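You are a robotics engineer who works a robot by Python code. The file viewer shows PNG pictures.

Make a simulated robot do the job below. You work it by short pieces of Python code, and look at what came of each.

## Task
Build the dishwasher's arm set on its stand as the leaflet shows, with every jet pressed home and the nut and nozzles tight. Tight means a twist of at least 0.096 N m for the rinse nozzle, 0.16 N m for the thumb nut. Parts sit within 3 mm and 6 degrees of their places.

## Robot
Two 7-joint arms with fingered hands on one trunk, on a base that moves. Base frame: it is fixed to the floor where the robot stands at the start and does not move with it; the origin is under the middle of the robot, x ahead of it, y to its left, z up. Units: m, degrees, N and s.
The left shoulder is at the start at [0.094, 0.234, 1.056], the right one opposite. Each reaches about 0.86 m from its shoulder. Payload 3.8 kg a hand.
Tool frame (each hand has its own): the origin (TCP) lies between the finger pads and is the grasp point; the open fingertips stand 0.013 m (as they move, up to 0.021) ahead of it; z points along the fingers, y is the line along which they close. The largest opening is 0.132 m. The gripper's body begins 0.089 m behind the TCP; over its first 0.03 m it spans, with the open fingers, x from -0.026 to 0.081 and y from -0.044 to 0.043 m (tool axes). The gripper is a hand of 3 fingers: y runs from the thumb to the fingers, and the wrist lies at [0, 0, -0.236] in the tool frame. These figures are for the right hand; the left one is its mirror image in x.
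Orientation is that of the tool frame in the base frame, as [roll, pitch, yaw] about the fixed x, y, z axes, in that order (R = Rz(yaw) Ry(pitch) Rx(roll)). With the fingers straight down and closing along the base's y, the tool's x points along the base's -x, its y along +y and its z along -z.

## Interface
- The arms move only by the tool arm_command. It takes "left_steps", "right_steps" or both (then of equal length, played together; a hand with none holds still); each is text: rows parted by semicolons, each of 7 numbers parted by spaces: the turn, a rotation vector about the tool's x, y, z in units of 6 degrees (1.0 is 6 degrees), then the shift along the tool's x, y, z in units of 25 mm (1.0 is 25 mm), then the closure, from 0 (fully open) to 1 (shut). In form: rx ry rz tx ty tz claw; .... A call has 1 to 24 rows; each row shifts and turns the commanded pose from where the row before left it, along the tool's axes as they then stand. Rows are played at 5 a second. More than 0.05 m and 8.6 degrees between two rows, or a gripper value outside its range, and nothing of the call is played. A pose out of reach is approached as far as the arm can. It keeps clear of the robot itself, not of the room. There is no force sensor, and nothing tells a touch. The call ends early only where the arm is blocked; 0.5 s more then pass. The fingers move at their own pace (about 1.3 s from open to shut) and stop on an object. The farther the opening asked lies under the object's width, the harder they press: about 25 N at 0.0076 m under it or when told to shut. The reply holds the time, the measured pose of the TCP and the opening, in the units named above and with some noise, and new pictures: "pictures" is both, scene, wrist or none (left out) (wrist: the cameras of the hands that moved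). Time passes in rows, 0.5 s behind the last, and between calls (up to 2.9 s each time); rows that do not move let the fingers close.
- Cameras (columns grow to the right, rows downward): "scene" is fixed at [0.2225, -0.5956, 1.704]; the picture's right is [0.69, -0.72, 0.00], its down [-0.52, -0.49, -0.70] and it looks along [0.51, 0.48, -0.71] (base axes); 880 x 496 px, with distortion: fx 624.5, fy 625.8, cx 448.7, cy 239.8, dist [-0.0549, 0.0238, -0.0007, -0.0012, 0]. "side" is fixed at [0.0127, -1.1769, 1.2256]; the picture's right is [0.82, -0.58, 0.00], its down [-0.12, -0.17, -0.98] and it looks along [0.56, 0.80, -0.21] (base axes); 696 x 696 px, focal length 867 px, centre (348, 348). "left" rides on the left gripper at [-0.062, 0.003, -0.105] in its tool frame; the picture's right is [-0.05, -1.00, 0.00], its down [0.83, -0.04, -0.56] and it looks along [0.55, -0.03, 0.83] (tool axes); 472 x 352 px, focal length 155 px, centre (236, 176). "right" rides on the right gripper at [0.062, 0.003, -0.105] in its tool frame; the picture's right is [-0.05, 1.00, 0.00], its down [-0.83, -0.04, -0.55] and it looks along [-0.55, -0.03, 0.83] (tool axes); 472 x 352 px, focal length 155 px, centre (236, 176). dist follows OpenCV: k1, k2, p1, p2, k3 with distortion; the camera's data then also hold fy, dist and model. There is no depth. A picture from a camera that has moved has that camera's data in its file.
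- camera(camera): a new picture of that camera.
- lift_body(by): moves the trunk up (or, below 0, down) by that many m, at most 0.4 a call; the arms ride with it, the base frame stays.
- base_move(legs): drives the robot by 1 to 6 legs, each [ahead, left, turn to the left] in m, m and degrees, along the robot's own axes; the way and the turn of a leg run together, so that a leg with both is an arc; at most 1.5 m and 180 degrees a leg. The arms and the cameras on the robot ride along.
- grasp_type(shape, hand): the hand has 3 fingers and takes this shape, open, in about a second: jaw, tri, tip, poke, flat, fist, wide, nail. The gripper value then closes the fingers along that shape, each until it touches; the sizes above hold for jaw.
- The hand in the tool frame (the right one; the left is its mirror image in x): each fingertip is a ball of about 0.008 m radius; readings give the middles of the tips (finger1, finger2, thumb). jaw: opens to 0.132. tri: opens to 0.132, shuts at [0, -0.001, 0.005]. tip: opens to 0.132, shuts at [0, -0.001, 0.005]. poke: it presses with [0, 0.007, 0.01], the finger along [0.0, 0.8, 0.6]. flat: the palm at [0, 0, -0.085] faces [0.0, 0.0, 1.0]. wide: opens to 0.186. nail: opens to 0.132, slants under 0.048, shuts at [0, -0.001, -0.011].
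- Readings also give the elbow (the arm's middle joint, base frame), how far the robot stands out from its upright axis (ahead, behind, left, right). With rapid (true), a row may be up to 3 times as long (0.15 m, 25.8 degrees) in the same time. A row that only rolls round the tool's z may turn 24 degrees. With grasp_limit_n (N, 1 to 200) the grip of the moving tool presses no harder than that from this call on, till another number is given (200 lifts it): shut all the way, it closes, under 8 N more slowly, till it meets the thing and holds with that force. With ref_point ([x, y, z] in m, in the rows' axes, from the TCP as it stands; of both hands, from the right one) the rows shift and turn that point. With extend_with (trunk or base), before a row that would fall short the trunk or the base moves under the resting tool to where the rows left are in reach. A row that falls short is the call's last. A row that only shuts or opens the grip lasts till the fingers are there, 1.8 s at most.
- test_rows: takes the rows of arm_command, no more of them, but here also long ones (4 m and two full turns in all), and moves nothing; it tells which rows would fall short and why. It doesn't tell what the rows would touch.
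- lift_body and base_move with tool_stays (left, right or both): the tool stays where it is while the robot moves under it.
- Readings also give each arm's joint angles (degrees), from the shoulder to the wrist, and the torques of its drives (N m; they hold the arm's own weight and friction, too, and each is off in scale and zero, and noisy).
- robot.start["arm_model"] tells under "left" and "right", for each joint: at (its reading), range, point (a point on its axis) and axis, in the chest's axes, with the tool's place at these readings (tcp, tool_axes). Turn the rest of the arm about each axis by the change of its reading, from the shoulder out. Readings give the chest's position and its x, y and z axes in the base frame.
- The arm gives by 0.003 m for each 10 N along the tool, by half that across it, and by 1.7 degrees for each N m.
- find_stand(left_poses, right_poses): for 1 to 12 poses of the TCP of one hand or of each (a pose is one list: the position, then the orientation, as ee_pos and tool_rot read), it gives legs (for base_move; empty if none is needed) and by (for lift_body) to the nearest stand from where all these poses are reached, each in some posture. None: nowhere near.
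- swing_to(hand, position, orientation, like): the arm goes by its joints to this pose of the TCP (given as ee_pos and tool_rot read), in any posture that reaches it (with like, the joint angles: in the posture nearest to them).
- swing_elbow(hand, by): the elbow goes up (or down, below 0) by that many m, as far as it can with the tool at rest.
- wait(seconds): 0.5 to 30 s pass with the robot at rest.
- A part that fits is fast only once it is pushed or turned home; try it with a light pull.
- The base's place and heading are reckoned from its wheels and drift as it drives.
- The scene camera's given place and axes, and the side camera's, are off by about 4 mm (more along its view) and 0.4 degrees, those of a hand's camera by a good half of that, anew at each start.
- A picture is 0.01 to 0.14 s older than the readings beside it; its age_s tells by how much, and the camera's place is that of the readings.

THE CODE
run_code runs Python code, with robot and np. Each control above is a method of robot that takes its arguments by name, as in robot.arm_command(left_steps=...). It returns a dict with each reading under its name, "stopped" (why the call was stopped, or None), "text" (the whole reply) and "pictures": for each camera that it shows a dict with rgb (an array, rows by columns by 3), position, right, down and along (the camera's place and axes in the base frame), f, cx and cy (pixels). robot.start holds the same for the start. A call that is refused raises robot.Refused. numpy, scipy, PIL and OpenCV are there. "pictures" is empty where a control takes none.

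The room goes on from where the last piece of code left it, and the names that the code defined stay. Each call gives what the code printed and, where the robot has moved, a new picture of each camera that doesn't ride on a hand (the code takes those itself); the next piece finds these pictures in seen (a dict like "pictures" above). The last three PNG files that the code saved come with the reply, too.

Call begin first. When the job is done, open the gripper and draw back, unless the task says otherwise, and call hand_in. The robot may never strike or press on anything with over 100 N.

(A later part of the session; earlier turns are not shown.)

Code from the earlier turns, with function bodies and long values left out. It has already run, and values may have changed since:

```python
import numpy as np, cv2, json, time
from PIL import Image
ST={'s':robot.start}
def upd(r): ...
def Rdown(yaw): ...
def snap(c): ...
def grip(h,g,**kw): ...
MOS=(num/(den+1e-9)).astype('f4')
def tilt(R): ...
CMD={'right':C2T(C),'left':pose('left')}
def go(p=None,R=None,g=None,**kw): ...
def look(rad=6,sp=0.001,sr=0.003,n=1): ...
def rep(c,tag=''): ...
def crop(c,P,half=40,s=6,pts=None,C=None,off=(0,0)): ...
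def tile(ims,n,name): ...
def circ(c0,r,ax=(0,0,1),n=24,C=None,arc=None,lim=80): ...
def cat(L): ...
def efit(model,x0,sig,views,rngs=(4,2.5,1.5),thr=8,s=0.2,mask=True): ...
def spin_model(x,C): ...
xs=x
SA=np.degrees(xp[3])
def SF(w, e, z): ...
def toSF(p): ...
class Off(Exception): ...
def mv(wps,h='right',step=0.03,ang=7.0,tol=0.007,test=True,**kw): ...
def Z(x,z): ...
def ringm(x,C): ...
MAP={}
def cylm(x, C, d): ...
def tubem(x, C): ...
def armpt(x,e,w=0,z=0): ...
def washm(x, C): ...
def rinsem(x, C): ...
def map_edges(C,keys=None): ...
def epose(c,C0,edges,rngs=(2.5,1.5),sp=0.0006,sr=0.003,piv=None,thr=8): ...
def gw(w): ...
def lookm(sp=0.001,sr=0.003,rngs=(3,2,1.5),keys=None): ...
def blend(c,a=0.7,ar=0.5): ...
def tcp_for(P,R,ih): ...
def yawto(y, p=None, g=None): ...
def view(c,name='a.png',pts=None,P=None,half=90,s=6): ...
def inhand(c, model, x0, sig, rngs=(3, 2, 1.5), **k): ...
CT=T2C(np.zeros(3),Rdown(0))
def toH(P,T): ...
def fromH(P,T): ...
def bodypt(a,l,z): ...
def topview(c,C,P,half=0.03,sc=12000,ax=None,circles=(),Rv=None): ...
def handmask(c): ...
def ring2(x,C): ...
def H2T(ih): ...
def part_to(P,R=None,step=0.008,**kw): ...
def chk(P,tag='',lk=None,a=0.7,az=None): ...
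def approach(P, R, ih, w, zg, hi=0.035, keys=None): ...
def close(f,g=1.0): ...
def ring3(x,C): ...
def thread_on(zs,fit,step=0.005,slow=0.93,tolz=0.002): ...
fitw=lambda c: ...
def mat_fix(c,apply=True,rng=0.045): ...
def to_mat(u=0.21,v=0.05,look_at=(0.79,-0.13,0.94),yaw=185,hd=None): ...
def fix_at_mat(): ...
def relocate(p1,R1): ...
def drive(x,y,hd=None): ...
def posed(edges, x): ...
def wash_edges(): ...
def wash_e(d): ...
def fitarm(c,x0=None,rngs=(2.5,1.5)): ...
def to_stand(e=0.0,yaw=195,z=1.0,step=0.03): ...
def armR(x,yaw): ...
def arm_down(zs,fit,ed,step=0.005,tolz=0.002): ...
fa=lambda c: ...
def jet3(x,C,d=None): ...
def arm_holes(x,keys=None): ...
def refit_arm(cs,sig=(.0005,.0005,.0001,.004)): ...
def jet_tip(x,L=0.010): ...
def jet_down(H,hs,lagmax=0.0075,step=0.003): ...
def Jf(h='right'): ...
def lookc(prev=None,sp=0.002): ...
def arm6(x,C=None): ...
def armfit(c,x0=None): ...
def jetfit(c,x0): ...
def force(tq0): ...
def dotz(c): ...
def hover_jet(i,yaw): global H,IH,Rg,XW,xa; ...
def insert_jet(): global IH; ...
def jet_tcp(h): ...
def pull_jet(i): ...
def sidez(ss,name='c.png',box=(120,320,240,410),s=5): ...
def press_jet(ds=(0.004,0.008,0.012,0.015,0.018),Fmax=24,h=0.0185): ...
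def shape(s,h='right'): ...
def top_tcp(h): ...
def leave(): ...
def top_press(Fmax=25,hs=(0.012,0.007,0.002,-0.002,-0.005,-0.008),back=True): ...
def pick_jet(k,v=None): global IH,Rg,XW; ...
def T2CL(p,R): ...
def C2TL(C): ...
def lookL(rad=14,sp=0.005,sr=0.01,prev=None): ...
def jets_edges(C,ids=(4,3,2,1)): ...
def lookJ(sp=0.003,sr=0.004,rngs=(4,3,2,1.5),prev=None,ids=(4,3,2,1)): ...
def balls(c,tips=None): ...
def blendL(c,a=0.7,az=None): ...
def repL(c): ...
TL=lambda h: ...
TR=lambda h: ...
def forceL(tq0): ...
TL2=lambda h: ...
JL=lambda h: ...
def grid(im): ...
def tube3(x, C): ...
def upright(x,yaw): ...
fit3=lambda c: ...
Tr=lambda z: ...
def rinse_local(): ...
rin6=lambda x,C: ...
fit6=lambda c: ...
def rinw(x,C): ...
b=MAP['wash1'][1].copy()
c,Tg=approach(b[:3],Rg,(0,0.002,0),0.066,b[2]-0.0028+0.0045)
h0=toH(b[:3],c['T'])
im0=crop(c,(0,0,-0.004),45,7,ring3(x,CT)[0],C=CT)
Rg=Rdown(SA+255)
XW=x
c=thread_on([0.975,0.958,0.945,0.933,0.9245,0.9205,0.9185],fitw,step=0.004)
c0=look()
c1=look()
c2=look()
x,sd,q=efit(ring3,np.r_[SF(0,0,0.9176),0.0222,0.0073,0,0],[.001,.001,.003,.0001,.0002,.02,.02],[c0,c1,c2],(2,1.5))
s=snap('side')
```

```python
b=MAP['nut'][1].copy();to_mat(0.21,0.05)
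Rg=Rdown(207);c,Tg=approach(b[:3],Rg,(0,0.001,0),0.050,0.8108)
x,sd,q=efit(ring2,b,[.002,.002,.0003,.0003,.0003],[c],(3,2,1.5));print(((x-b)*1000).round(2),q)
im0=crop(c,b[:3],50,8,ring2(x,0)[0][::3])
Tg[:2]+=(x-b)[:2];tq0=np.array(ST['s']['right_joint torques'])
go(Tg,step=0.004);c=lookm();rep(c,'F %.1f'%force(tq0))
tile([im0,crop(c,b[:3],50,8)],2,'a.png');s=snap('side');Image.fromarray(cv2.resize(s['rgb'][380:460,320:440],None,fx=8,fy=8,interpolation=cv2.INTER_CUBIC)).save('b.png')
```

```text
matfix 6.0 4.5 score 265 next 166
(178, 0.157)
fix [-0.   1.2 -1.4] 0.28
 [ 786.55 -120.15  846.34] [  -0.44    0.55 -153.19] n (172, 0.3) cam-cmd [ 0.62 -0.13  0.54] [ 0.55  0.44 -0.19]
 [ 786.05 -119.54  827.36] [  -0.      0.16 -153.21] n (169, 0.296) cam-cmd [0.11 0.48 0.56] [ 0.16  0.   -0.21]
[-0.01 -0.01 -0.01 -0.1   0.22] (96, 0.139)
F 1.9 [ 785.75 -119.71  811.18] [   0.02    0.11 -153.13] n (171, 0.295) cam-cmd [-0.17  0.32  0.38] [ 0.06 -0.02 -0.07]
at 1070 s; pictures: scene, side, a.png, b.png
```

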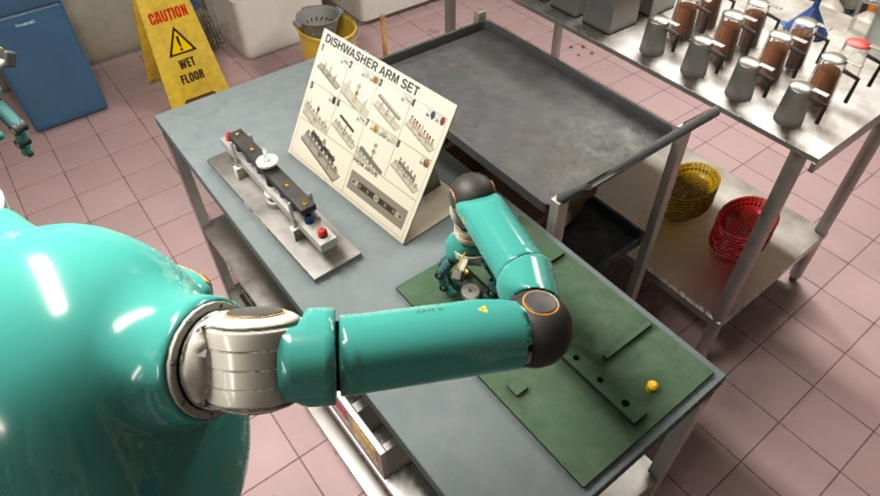

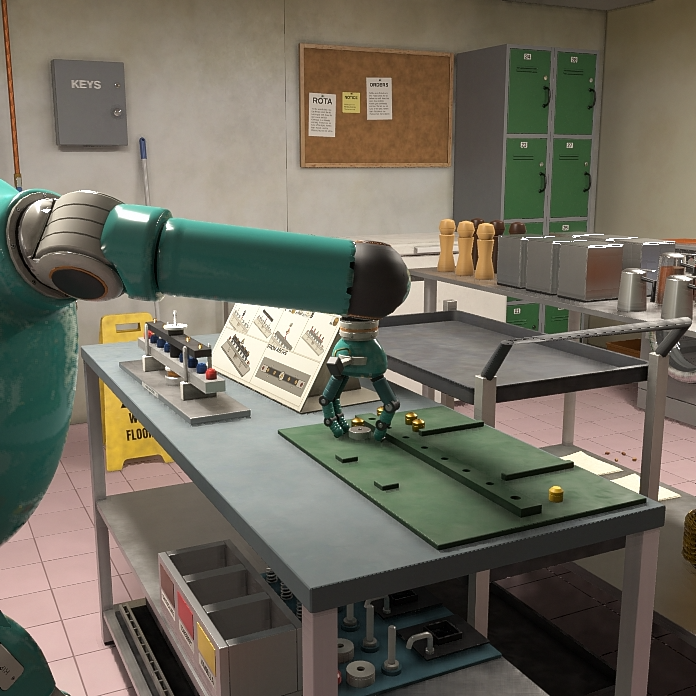

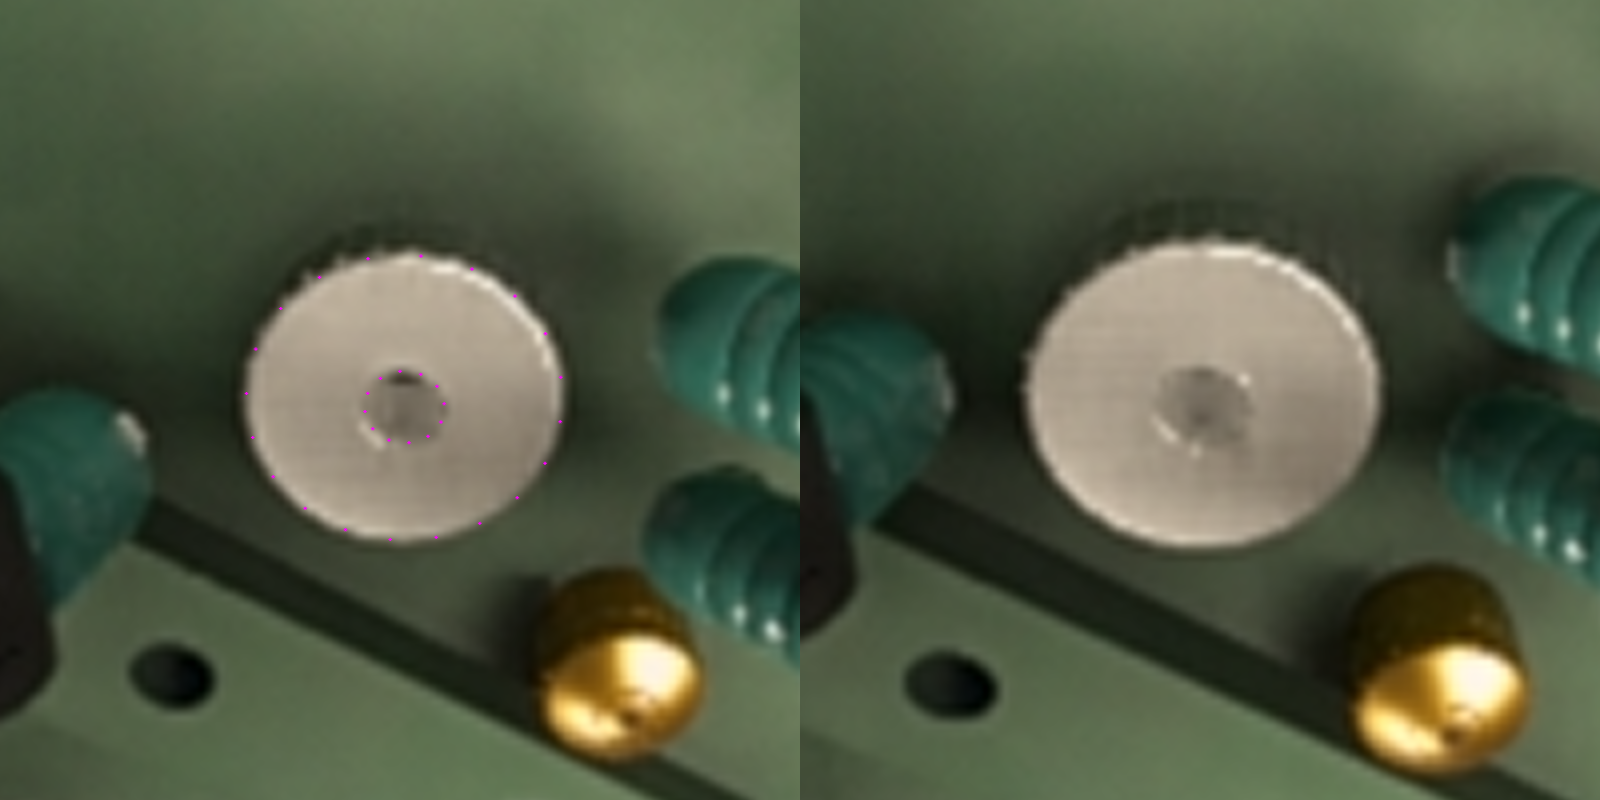

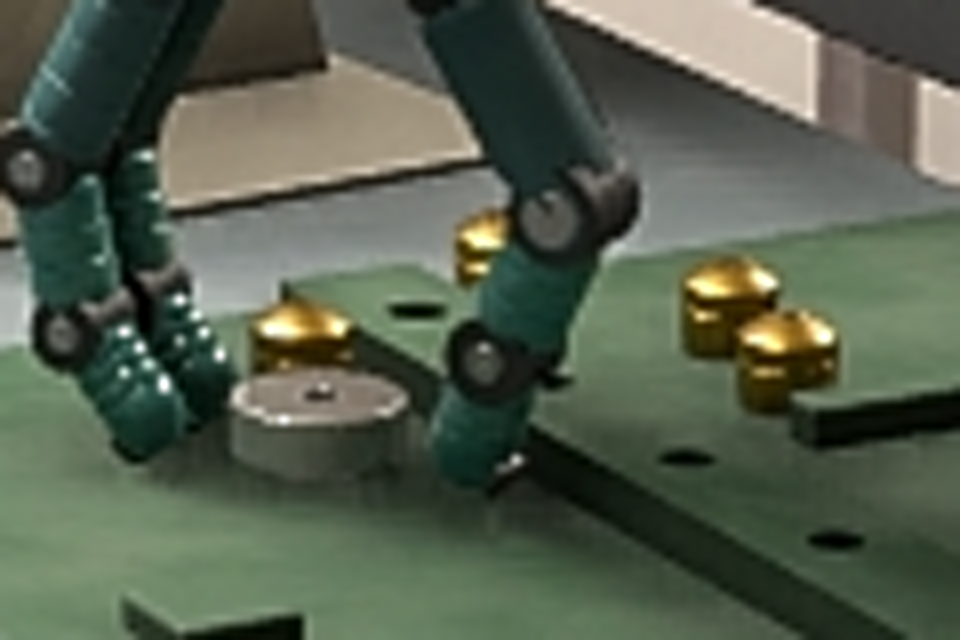

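```python
b[:2]=x[:2];del MAP['nut'];close(12);c=lookm();h0=toH(b[:3],c['T'])
x,sd,q=inhand(c,ring3,np.r_[h0,0.017,0.0043,0,0],[.003,.003,.0003,.0002,.0003,.03,.03]);print((h0*1000).round(2),'ih',(x*1000).round(2),q)
im0=crop(c,(0,0,-0.004),40,8,ring3(x,CT)[0][::2],C=CT)
go(CMD['right'][0]+[0,0,0.012],step=0.003);go(CMD['right'][0]+[0,0,0.04],step=0.01);c=lookm()
x,sd,q=inhand(c,ring3,x,[.003,.003,.0003,.0002,.0003,.03,.03]);print('ih',(x*1000).round(2),q,c['open']);XW=x
tile([im0,crop(c,(0,0,-0.004),40,8,ring3(x,CT)[0][::2],C=CT)],2,'a.png')
go(Z(CMD['right'][0],0.98));yawto(235,CMD['right'][0]);ss=np.mean([snap('side')['rgb'] for i in range(3)],0).astype('u1')
Image.fromarray(cv2.resize(ss[280:360,310:410],None,fx=10,fy=10,interpolation=cv2.INTER_CUBIC)).save('b.png')
```

```text
closed 0.0246 [[0.0119, 0.0204, 0.0048], [-0.0115, 0.0219, 0.0047], [-0.0001, -0.0198, 0.0038]]
[ 0.05 -0.9   0.23] ih [  0.13  -2.25   0.21  16.94   4.34  -1.18 -29.02] (76, 0.138)
ih [  0.15  -2.2    0.19  16.93   4.12 -11.62 -25.58] (78, 0.127) 0.0246
at 1077 s; pictures: scene, side, a.png, b.png
```

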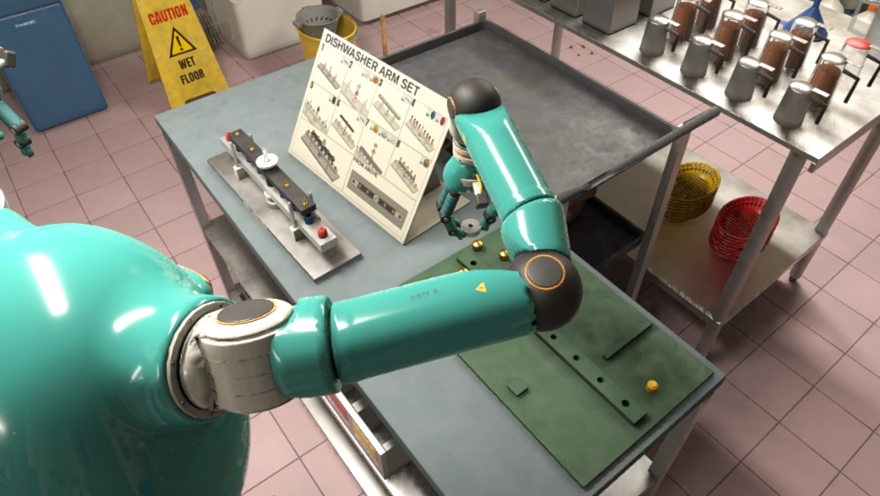

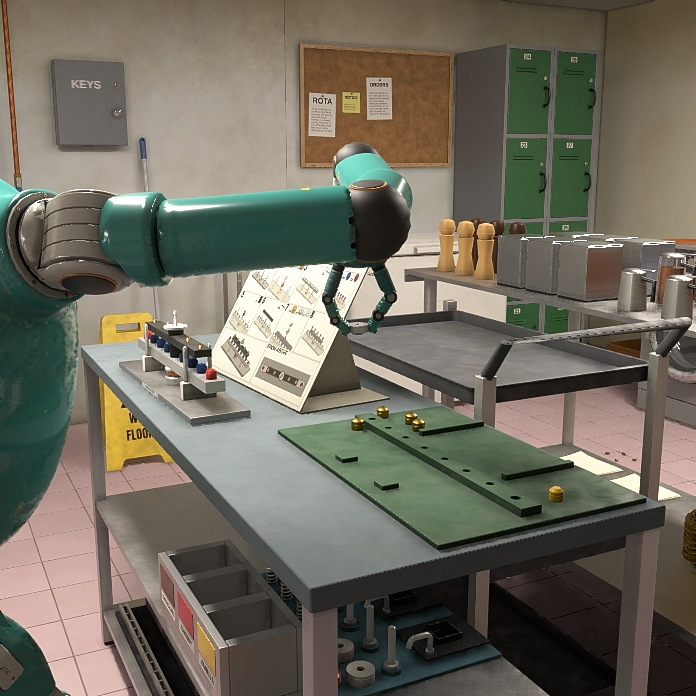

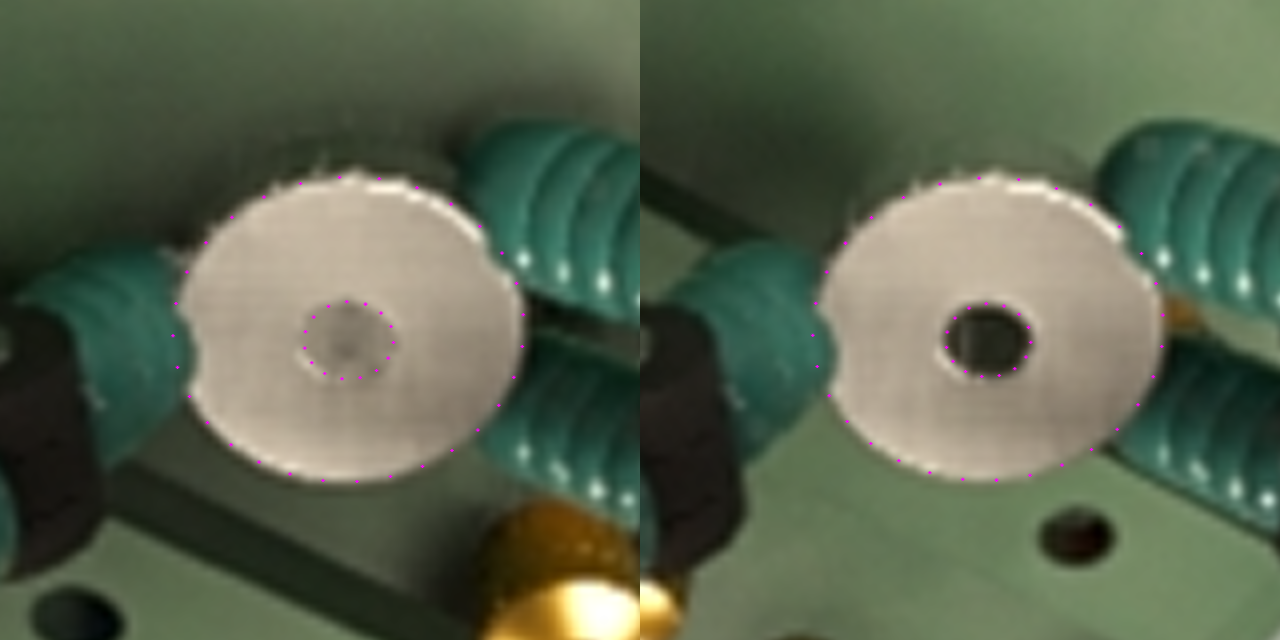

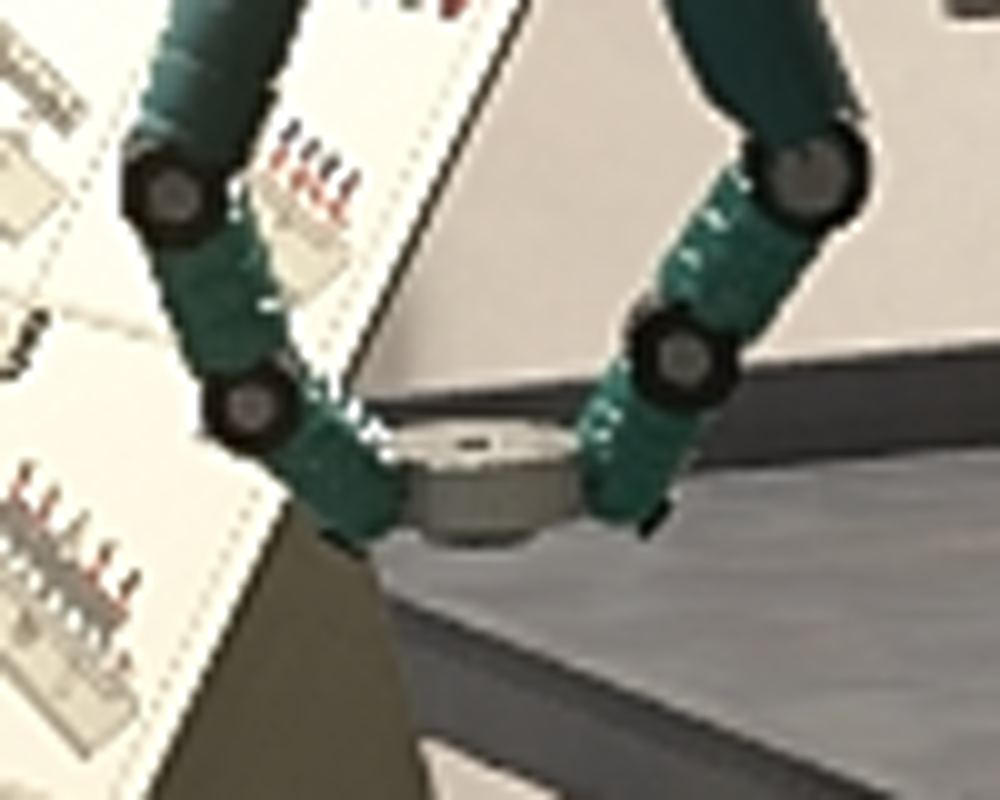

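```python
to_stand(0,195);yawto(SA+255,SF(0,0,0.99));Rg=Rdown(SA+255)
fitn=lambda c:inhand(c,ring3,XW,[.002,.002,.0003,.0002,.0003,.03,.03],(2,1.5))[0]
c=look();rep(c);blend(c,0.8,0.7);x=fitn(c);print((x*1000).round(2));XW=x;IH=XW[:3].copy()
YW=SA+255
def turn(y1,P1=None,P0=None,dy=8.0,**kw):
    # turn about the held part's axis (IH) from the unwrapped yaw YW to y1; the part goes from P0 to P1
    global YW,Rg
    P0=fromH(IH,CMD['right']) if P0 is None else P0;P1=P0 if P1 is None else P1
    n=max(1,int(np.ceil(abs(y1-YW)/dy)));W=[]
    for i in range(1,n+1):
        R=Rdown(YW+(y1-YW)*i/n);W.append((tcp_for(P0+(P1-P0)*i/n,R,H2T(IH)),R))
    YW=y1;Rg=Rdown(y1);return mv(W,ang=8.5,**kw)
part_to(SF(0,0,0.975),step=0.01);c=chk(SF(0,0,0.975),'255',a=0.5);im0=crop(c,SF(0,0,0.96),40,7,spin_model(xs,c['C'])[0])
for y in (300,350,400,440):
    turn(y,SF(0,0,0.975));c=look();e=fromH(IH,c['T'])-SF(0,0,0.975);print(y,(e*1000).round(2),c['n'],tilt(c['T'][1]).round(2),ST['s']['right_joint angles'],ST['s']['right_joint torques'][6])
tile([im0,crop(c,SF(0,0,0.96),40,7,spin_model(xs,c['C'])[0])],2,'a.png')
```

```text
n 72
fix [-2.9 -0.2 -0.5] -0.3
 [688.51 352.42 989.72] [   0.4     0.03 -111.5 ] n 56 cam-cmd [-0.22  0.42 -0.28] [ 0.03 -0.4  -0.01]
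[  0.06  -2.35   0.14  16.78   4.22 -26.82  -0.61]
255 part err [-0.28 -0.48  0.07] tilt [ 0.07 -0.28] n 48 open 0.0243 tq [13.17, 4.74, 4.89, -1.27, 0.08, 0.18, -0.14]
300 [ 0.07 -0.19 -0.22] 28 [  0.11  -0.24 -59.74] [84.1, 75.5, -45.6, 106.4, -85.7, 103.1, 40.1] -0.09
350 [ 0. -0.  0.] 0 [ -0.  -0. -10.] [83.7, 75.4, -45.3, 106.7, -85.8, 103.0, -9.7] -0.1
400 [ 0.17 -0.07  0.02] 30 [ 0.08 -0.17 40.09] [82.8, 74.9, -43.8, 107.0, -86.1, 103.9, -59.2] -0.18
440 [-0.07 -0.03  0.25] 48 [ 0.2  -0.15 80.18] [85.3, 76.8, -47.0, 107.7, -84.6, 102.0, -99.2] -0.1
at 1094 s; pictures: scene, side, a.png
```

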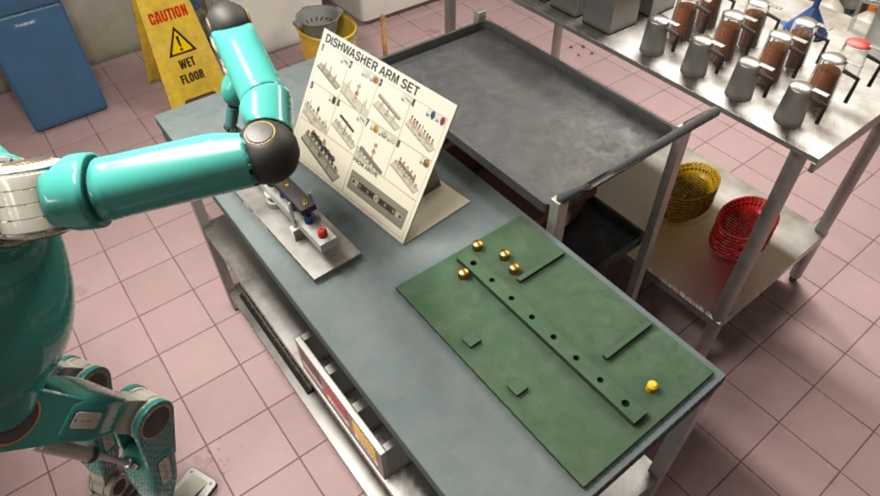

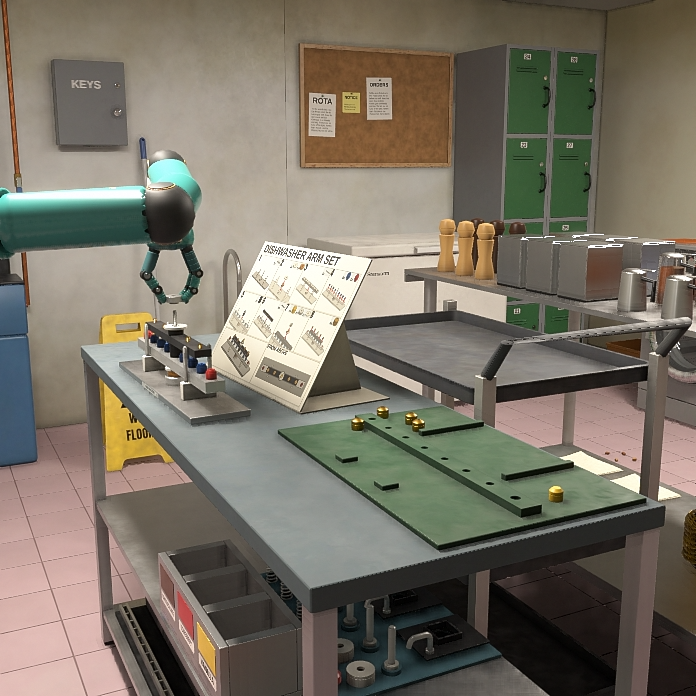

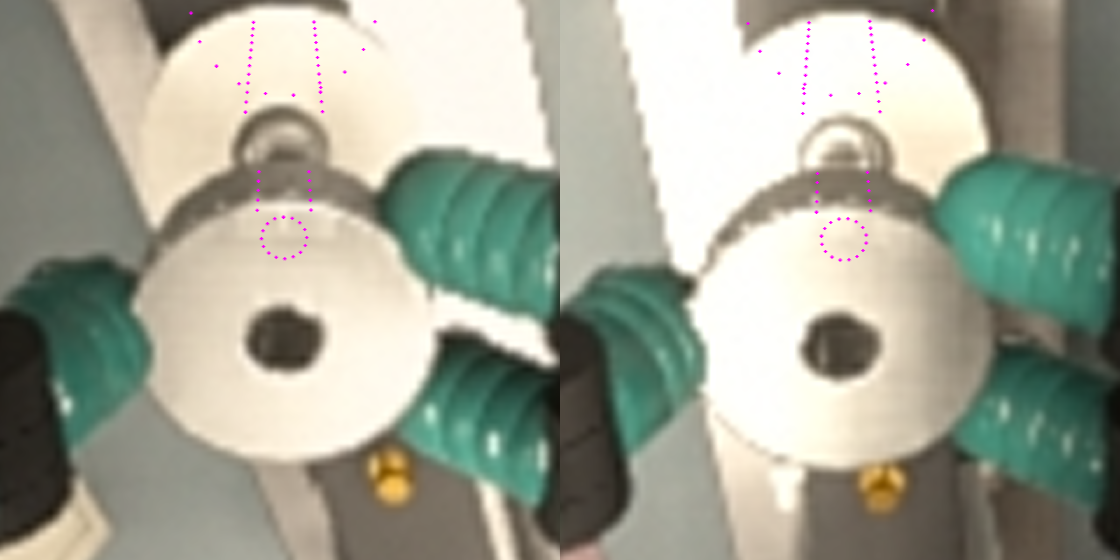

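```python
turn(490,SF(0,0,0.975));c=chk(SF(0,0,0.975),'490',a=0.4)
part_to(SF(0,0,0.966),step=0.004);c=chk(SF(0,0,0.966),a=0.3);tq0=np.array(ST['s']['right_joint torques']);ims=[]
for z in np.arange(0.9635,0.931,-0.002):
    P=SF(0,0,z);part_to(P,step=0.002,tol=0.012);c=lookc(c);x=fitn(c);e=fromH(IH,c['T'])-P;F=force(tq0)
    print('%.4f'%z,(e*1000).round(2),'n',c['n'],'F %.1f'%F,'ih',((x-XW)[[0,1,2,5,6]]*1000).round(2))
    ims.append(crop(c,(0,0,0),30,6,None,C=CT))
    if e[2]>0.0016 or F>4.5 or np.linalg.norm((x-XW)[:2])>0.001: break
tile(ims[-8:],4,'a.png');zc=z
```

```text
490 part err [-0.48 -0.26 -0.4 ] tilt [ 0.03 -0.28] n 57 open 0.024 tq [12.9, 4.88, 5.11, -0.87, -0.05, 0.09, -0.19]
 part err [ 0.13  0.08 -0.15] tilt [ 0.05 -0.27] n 56 open 0.024 tq [12.1, 4.82, 4.93, -0.76, -0.08, 0.01, -0.13]
0.9635 [0.2  0.04 0.12] n 57 F 0.0 ih [ 0.07  0.49  0.07 19.39  1.26]
0.9615 [ 0.44 -0.09 -0.08] n 57 F -0.3 ih [ 0.05  0.48  0.07 17.94  2.23]
0.9595 [ 0.51 -0.19  0.64] n 56 F -0.4 ih [ 0.06  0.5   0.07 19.29  3.4 ]
0.9575 [0.79 0.09 1.28] n 56 F -0.3 ih [ 0.07  0.49  0.07 20.71  1.95]
0.9555 [ 0.42 -0.13  0.37] n 57 F -0.4 ih [ 0.09  0.47  0.06 23.48 -0.02]
0.9535 [ 0.52 -0.06  0.06] n 57 F -0.4 ih [ 0.13  0.46  0.05 30.7   2.66]
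0.9515 [0.05 0.8  0.36] n 54 F -0.4 ih [ 0.03  0.45  0.07 18.46 -6.88]
0.9495 [0.36 0.29 0.1 ] n 53 F -0.4 ih [-0.16  0.39  0.07 -0.63 -7.78]
0.9475 [0.42 0.31 0.16] n 53 F -0.3 ih [-0.14  0.38  0.07  3.82 -4.41]
0.9455 [0.58 0.32 0.31] n 53 F -0.3 ih [-0.23  0.42  0.09 -1.95 -1.98]
0.9435 [ 0.63  0.18 -0.17] n 51 F -0.6 ih [-0.23  0.38  0.1  -3.01 -4.44]
0.9415 [0.57 0.15 0.35] n 50 F -0.6 ih [-0.22  0.42  0.06  2.33 -2.02]
0.9395 [ 0.27  0.32 -0.78] n 45 F -2.6 ih [ 0.02  0.4   0.04 25.38 -1.65]
0.9375 [0.27 0.35 0.89] n 44 F 0.8 ih [-0.13  0.39  0.07 24.79 -7.41]
0.9355 [0.25 0.4  2.45] n 44 F 3.6 ih [ -0.41   0.45   0.09  32.02 -10.48]
at 1105 s; pictures: scene, side, a.png
```

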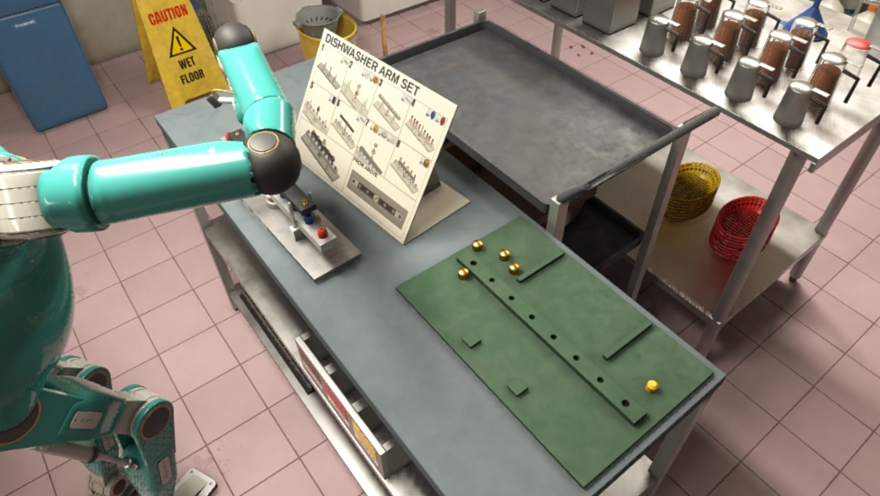

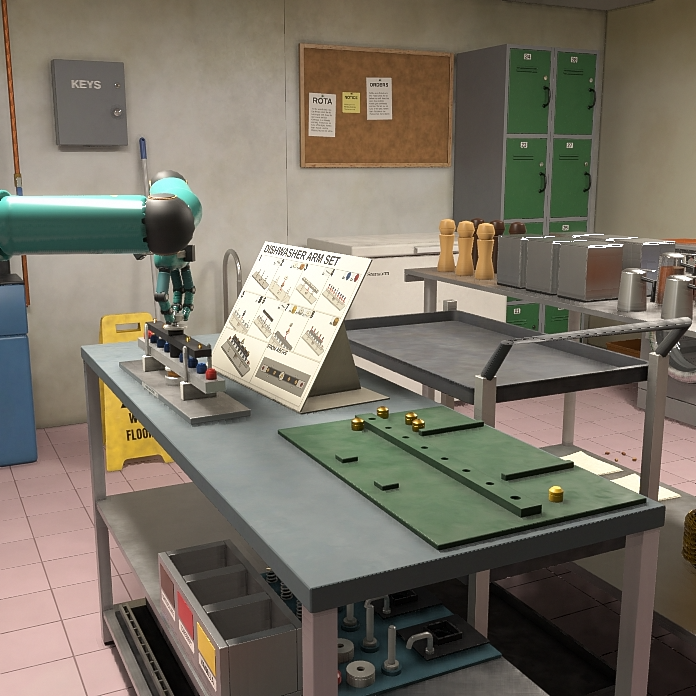

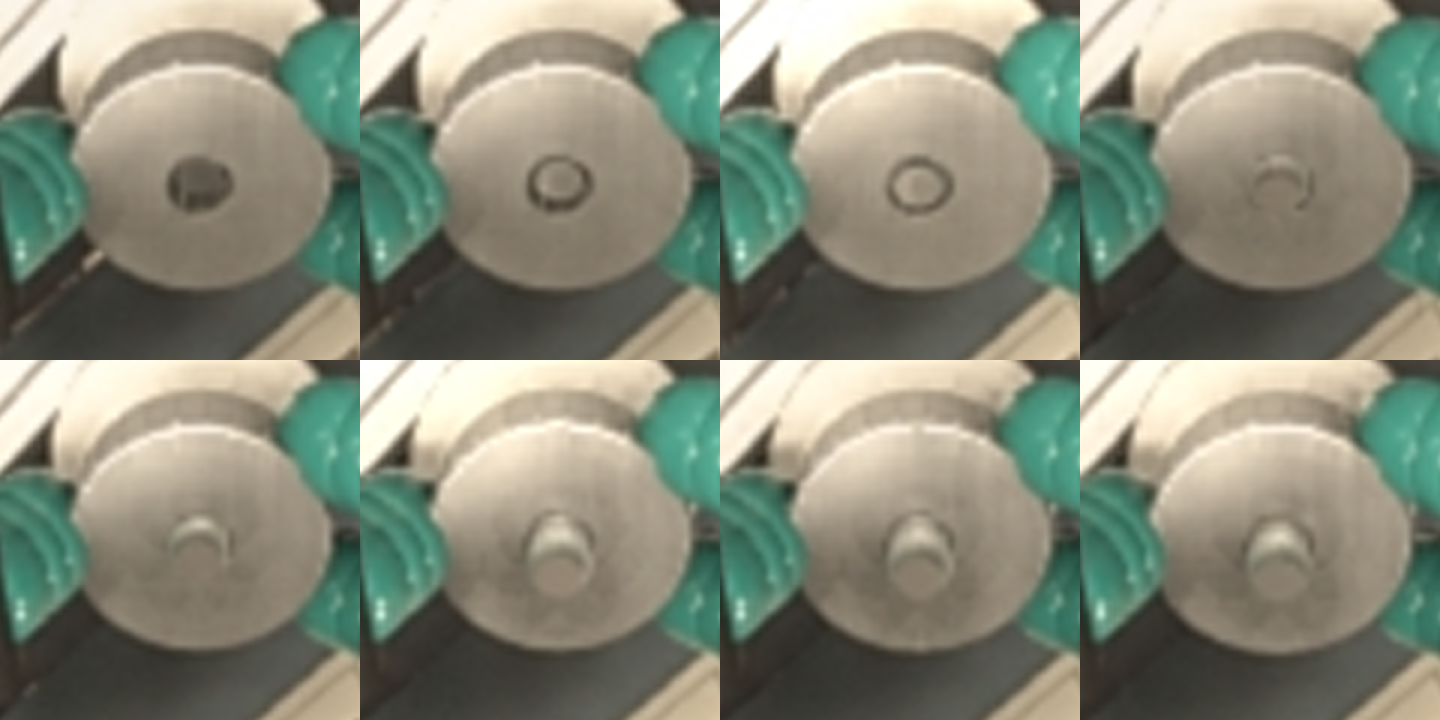

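```python
def tq7(n=3):
    v=[]
    for i in range(n): upd(robot.wait(seconds=0.5)) if i else None;v.append(ST['s']['right_joint torques'][6])
    return np.mean(v)
zc=0.9372;part_to(SF(0,0,zc),step=0.002,tol=0.012);T7=tq7(4);print('rest',T7);ims=[]
while YW>185:
    turn(YW-40,SF(0,0,zc-0.0001),tol=0.012);t=ST['s']['right_joint torques'][6];c=lookc();x=fitn(c);pz=fromH(IH,c['T']);F=force(tq0)
    print(YW,'t7 %.2f'%t,'q7',ST['s']['right_joint angles'][6],'nut',(toSF(pz)*1000).round(2),'n',c['n'],'F %.1f'%F,'ih',((x-XW)[[0,1,2,5,6]]*1000).round(2),c['open'])
    ims.append(crop(c,(0,0,0),30,6,None,C=CT));zc-=0.0001
    if c['n']>15: zc=min(zc,pz[2]-0.001)
    if abs(t-T7)>0.2: break
tile(ims[-8:],4,'a.png')
```

```text
rest -0.125
450 t7 -0.05 q7 -109.3 nut [  0.34   0.07 938.39] n 39 F 2.7 ih [-0.25  0.44  0.04 22.23 14.93] 0.0245
410 t7 -0.06 q7 -69.0 nut [  0.3   -0.06 938.37] n 27 F 2.3 ih [ -0.2    0.21   0.02   5.6  -18.  ] 0.0245
370 t7 -0.06 q7 -29.3 nut [  0.    0.  936.9] n 0 F 0.5 ih [ -0.33   0.39   0.03  25.81 -13.41] 0.0245
330 t7 -0.06 q7 10.5 nut [  0.47  -0.59 937.28] n 6 F -0.5 ih [-0.29  0.55  0.01 34.13 20.77] 0.025
290 t7 -0.06 q7 50.2 nut [ -0.39  -0.5  937.94] n 25 F -0.4 ih [-0.22  0.56  0.06  4.24  1.99] 0.025
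250 t7 -0.08 q7 90.0 nut [ -0.69   0.03 937.9 ] n 37 F -0.8 ih [-0.11  0.5   0.01 24.94 16.51] 0.0249
210 t7 -0.07 q7 129.9 nut [ -0.48   0.72 937.44] n 52 F -0.6 ih [-0.22  0.55  0.07 33.4  -6.97] 0.0249
170 t7 -0.07 q7 170.4 nut [  0.08   0.75 937.93] n 43 F -0.7 ih [ 0.13  0.52  0.03 41.27 24.15] 0.0243
at 1118 s; pictures: scene, side, a.png
```

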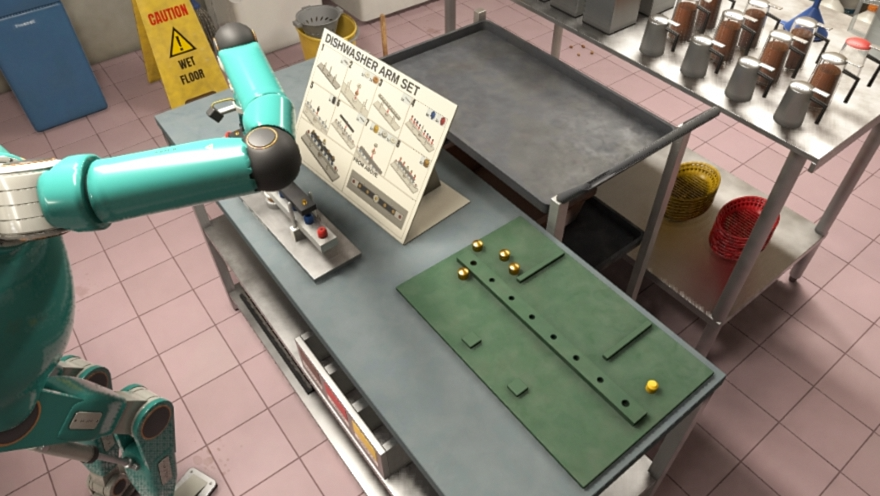

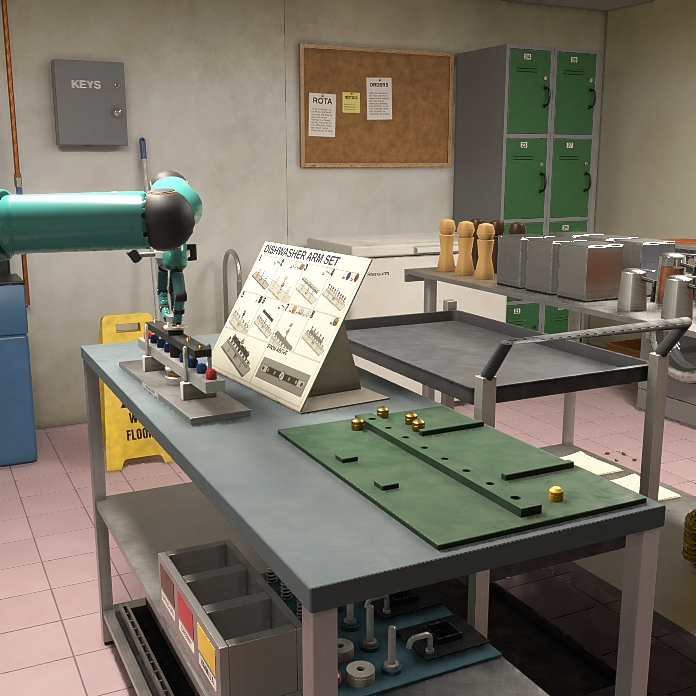

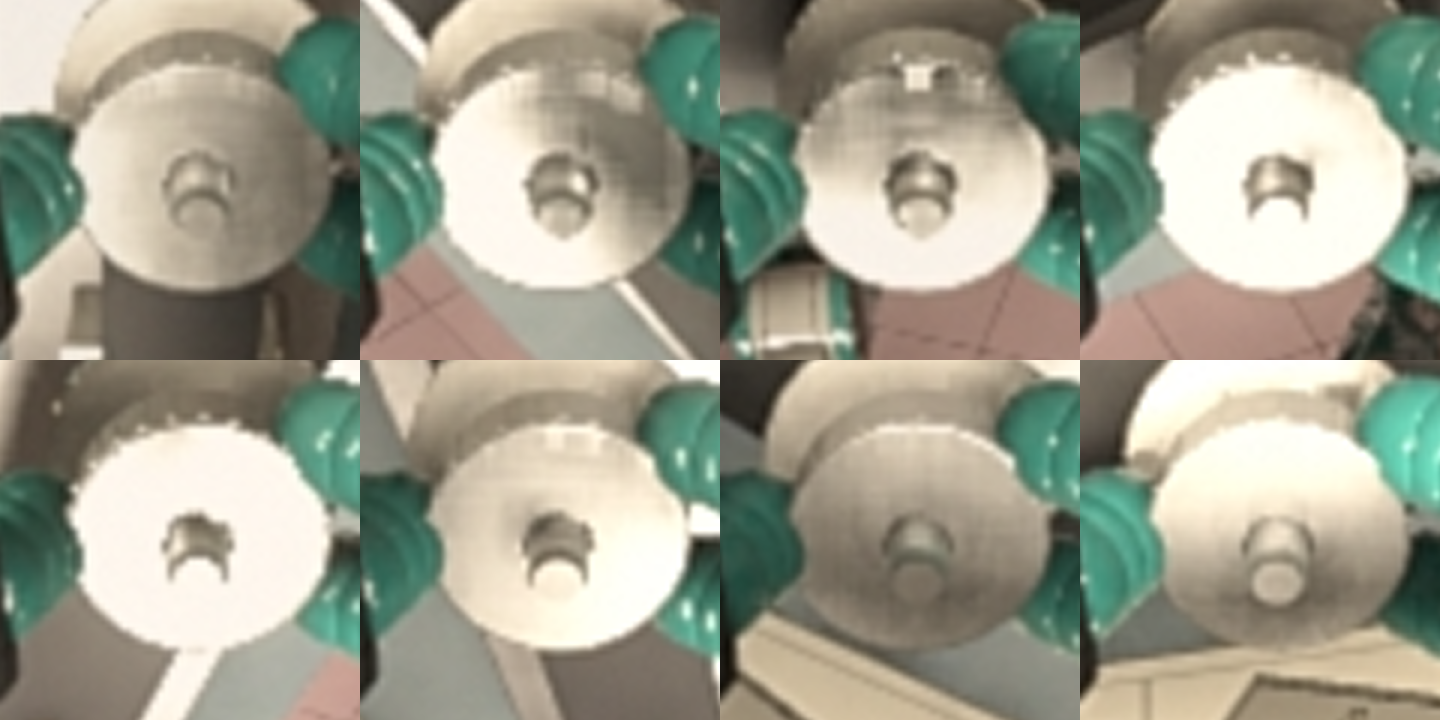

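```python
turn(180,SF(0,0,zc),tol=0.012)
c=lookc();z0=fromH(IH,c['T'])[2];part_to(SF(0,0,z0+0.003),step=0.0015,tol=0.012);c=lookc(c);print('pull: rose %.2f F %.1f'%((fromH(IH,c['T'])[2]-z0)*1000,force(tq0)))
part_to(SF(0,0,z0),step=0.0015,tol=0.012)
def nutz(cs,z0):
    m=lambda x,C:cat([circ(x[:3],0.0169,n=48),circ(x[:3],0.0042,n=12,C=C,arc='near',lim=70),circ(Z(x,0.9469),0.003,n=16)])
    x,sd,q=efit(m,SF(0,0,z0),[.0005,.0005,.003],cs,(2,1.5));return x,q
grip('right',gw(0.046));c=look();rep(c);x,q=nutz([c],z0);print('nut',(toSF(x)*1000).round(2),q);ims=[crop(c,x,30,8)]
IH=np.array([0,-0.0019,-0.0003]);NZ=x[2]
def stroke(NZ,N=12,y0=488,y1=180,pitch=0.00125,lim=0.16,w=0.046,ax=None,dy=44):
    ax=SF(0,0,0) if ax is None else ax
    turn(y0,Z(ax,NZ));c=look();e=fromH(IH,c['T'])-Z(ax,NZ)
    if c['n']>20: blend(c,0.3,0.2);part_to(Z(ax,NZ))
    t0=tq7(3);tq=np.array(ST['s']['right_joint torques']);close(N);log=[]
    while YW>y1:
        y=max(YW-dy,y1);turn(y,Z(ax,NZ-0.0004-pitch*(y0-y)/360),tol=0.012);t=ST['s']['right_joint torques'][6];log.append('%d:%.2f/%.1f'%(YW,t,force(tq)))
        if t>T7+lim: break
    print('err',(e*1000).round(2),'rest %.2f'%t0,' '.join(log))
    return t>T7+lim,NZ-pitch*(y0-YW)/360
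done,NZ=stroke(NZ);print(done,NZ)
if not done:
    grip('right',gw(0.046));c=look();x,q=nutz([c],NZ);print('nut',(toSF(x)*1000).round(2),q);ims.append(crop(c,x,30,8));NZ=x[2]
tile(ims,2,'a.png')
```

```text
pull: rose 0.97 F -8.3
 [688.87 350.04 938.52] [  0.24  -0.2  179.88] n 52 cam-cmd [0.07 0.39 0.78] [-0.2  -0.24 -0.12]
nut [  0.08  -0.09 936.92] (75, 0.209)
closed 0.0241 [[0.0118, 0.0199, 0.005], [-0.0121, 0.0206, 0.0048], [0.0004, -0.0197, 0.0043]]
err [0.12 0.9  1.04] rest -0.11 444:-0.04/-0.1 400:-0.06/0.2 356:-0.04/1.4 312:-0.14/0.6 268:-0.06/0.1 224:-0.05/-3.4 180:-0.05/-2.7
False 0.935853975284642
nut [ -0.1    0.08 935.97] (76, 0.165)
at 1147 s; pictures: scene, side, a.png
```

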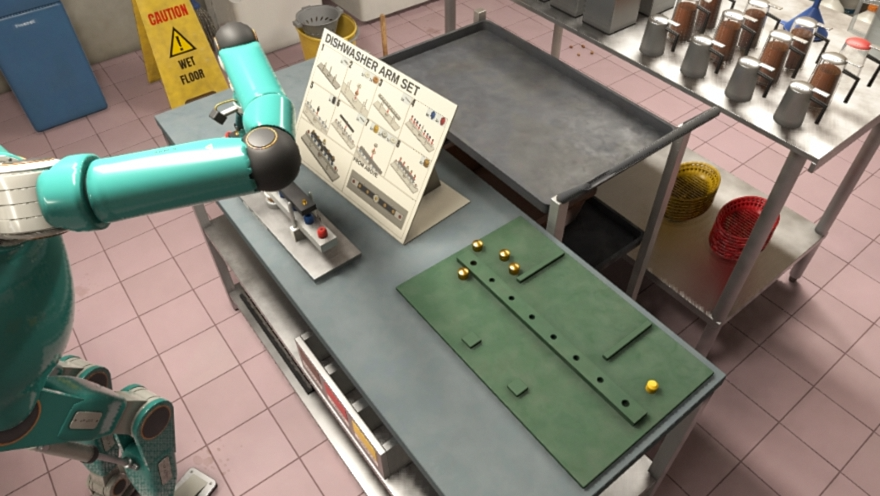

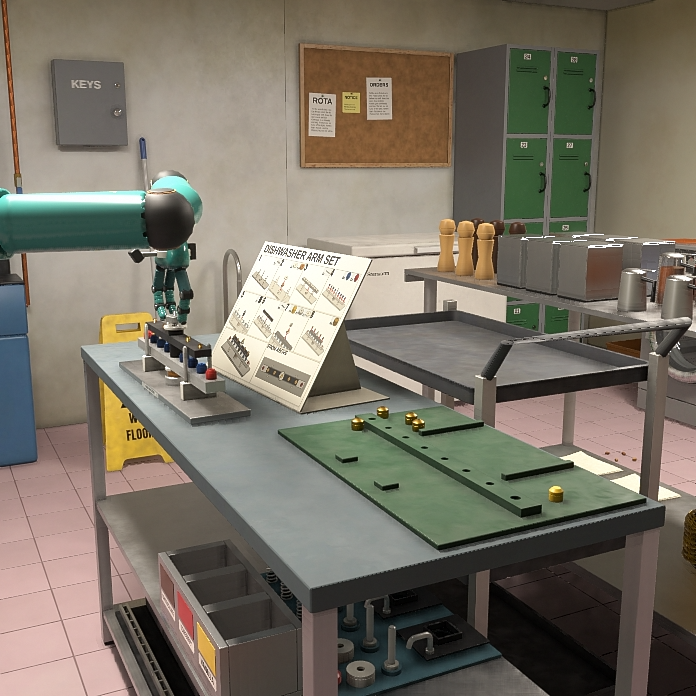

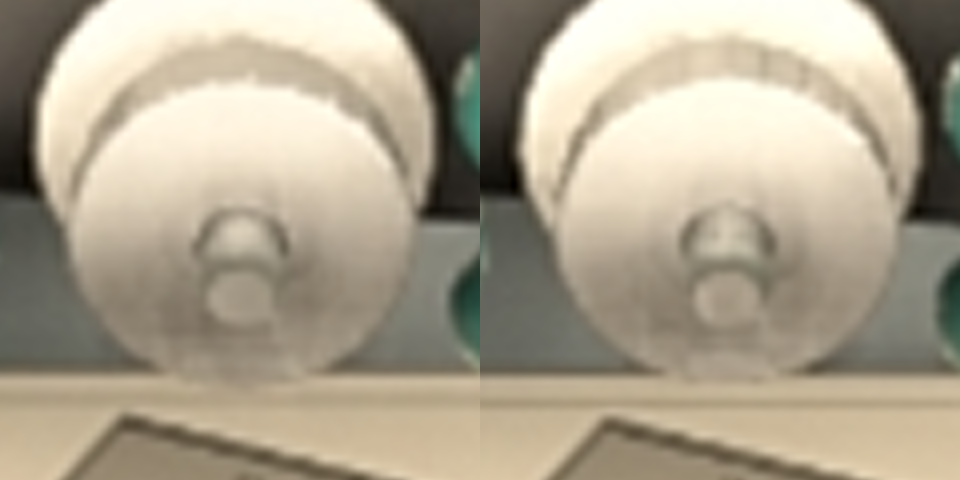

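```python
ims=[]
for k in range(5):
    done,NZ=stroke(NZ,dy=31)
    if done: break
    grip('right',gw(0.046));c=look();x,q=nutz([c],NZ);print('nut',(toSF(x)*1000).round(2),q);ims.append(crop(c,x,30,6));NZ=0.5*(x[2]+NZ)
print(done,NZ,YW,[tq7(1)]+[tq7(2) for i in range(2)]);c=lookc();ims.append(crop(c,(0,0,0),30,6,None,C=CT));tile(ims,3,'a.png')
```

```text
closed 0.0261 [[0.0117, 0.0201, 0.0054], [-0.0116, 0.0214, 0.0053], [0.0005, -0.0211, 0.0041]]
err [-0.74  0.84  1.82] rest -0.11 457:-0.06/1.9 426:-0.05/2.0 395:-0.07/1.2 364:-0.06/1.0 333:-0.06/1.5 302:-0.04/-1.9 271:-0.04/-0.8 240:-0.05/-2.1 209:-0.07/-2.7 180:-0.07/-3.4
nut [ -0.18  -0.05 934.9 ] (73, 0.226)
closed 0.0251 [[0.0122, 0.0215, 0.006], [-0.0115, 0.0201, 0.0053], [0.0003, -0.0222, 0.0034]]
err [-0.07  1.13  1.71] rest -0.13 457:-0.06/-0.1 426:-0.06/-0.9 395:-0.05/-2.7 364:-0.08/-1.4 333:-0.08/-4.1 302:-0.04/-4.0 271:-0.14/-3.9 240:-0.08/-3.1 209:-0.13/-3.4 180:-0.06/-5.3
nut [ -0.2   -0.08 934.  ] (76, 0.24)
closed 0.0255 [[0.0119, 0.0192, 0.0046], [-0.0123, 0.0202, 0.0047], [0.0, -0.0215, 0.0031]]
err [0.53 1.15 1.1 ] rest -0.12 457:-0.06/0.4 426:-0.07/-0.9 395:-0.07/-1.2 364:-0.07/-1.5 333:-0.08/-4.1 302:-0.02/-3.2 271:0.16/-4.2
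True 0.9331655247226044 271 [np.float64(0.16), np.float64(0.14), np.float64(0.13)]
at 1220 s; pictures: scene, side, a.png
```

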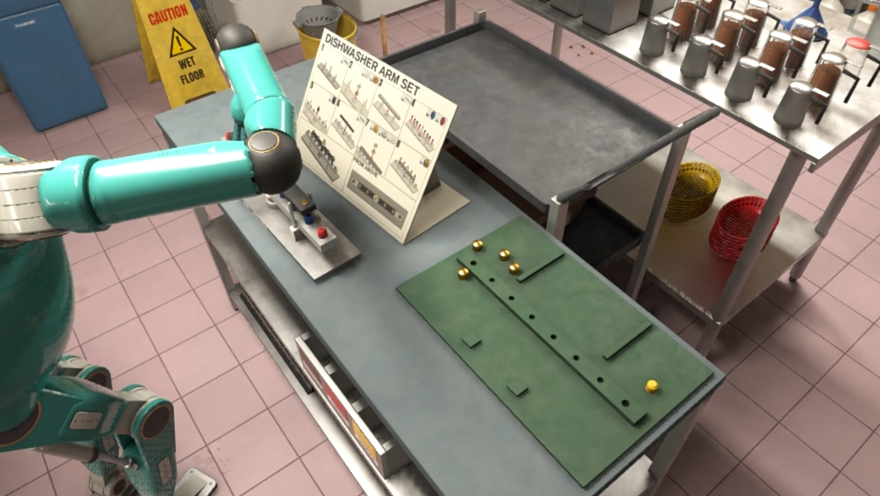

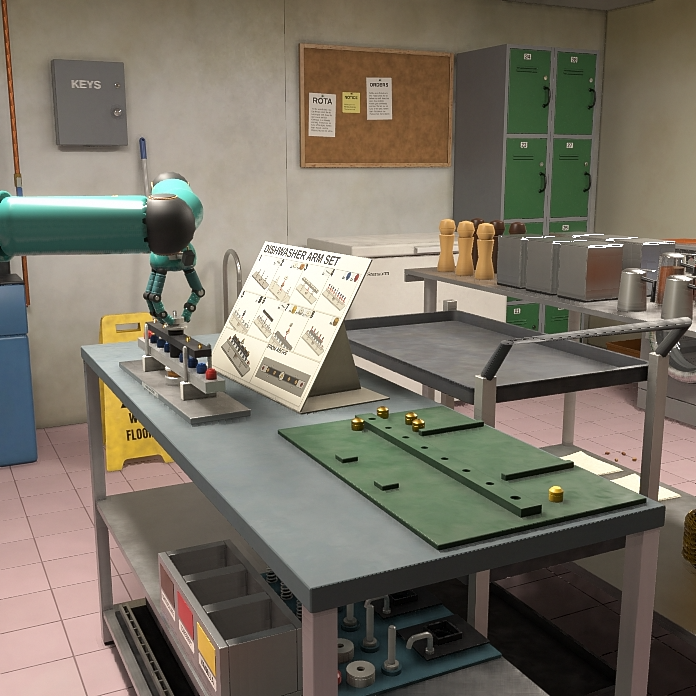

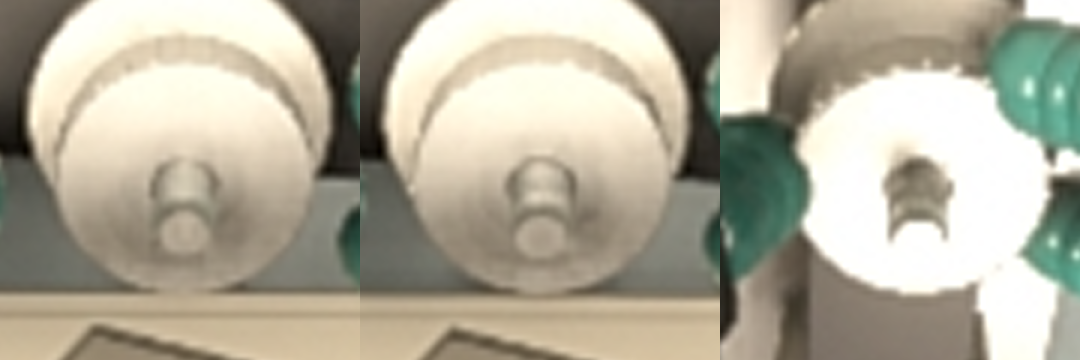

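```python
close(20);print('t7',tq7(2))
for k in range(10):
    turn(YW-3,tol=0.012);t=tq7(2);print(YW,'twist %.2f'%(t+0.065),ST['s']['right_joint angles'][6],ST['s']['right_opening'],ST['s']['right_fingertips'])
    if t+0.065>0.30: break
c=lookc();Image.fromarray(crop(c,(0,0,0),40,8,None,C=CT)).save('a.png')
```

```text
closed 0.0237 [[0.0118, 0.0191, 0.0047], [-0.0127, 0.0219, 0.0056], [-0.0002, -0.0195, 0.0024]]
t7 0.13
268 twist 0.24 71.1 0.0237 [[0.0118, 0.0191, 0.0047], [-0.0127, 0.0219, 0.0056], [-0.0002, -0.0195, 0.0024]]
265 twist 0.27 74.3 0.0237 [[0.0118, 0.0191, 0.0047], [-0.0127, 0.0219, 0.0056], [-0.0002, -0.0195, 0.0024]]
262 twist 0.30 76.8 0.0237 [[0.0118, 0.0191, 0.0047], [-0.0127, 0.0219, 0.0056], [-0.0002, -0.0195, 0.0024]]
259 twist 0.26 80.1 0.0236 [[0.0118, 0.0191, 0.0047], [-0.0127, 0.021, 0.0057], [-0.0002, -0.0195, 0.0024]]
256 twist 0.32 83.1 0.0236 [[0.0118, 0.0191, 0.0047], [-0.0127, 0.021, 0.0057], [-0.0002, -0.0195, 0.0024]]
at 1226 s; pictures: scene, side, a.png
```

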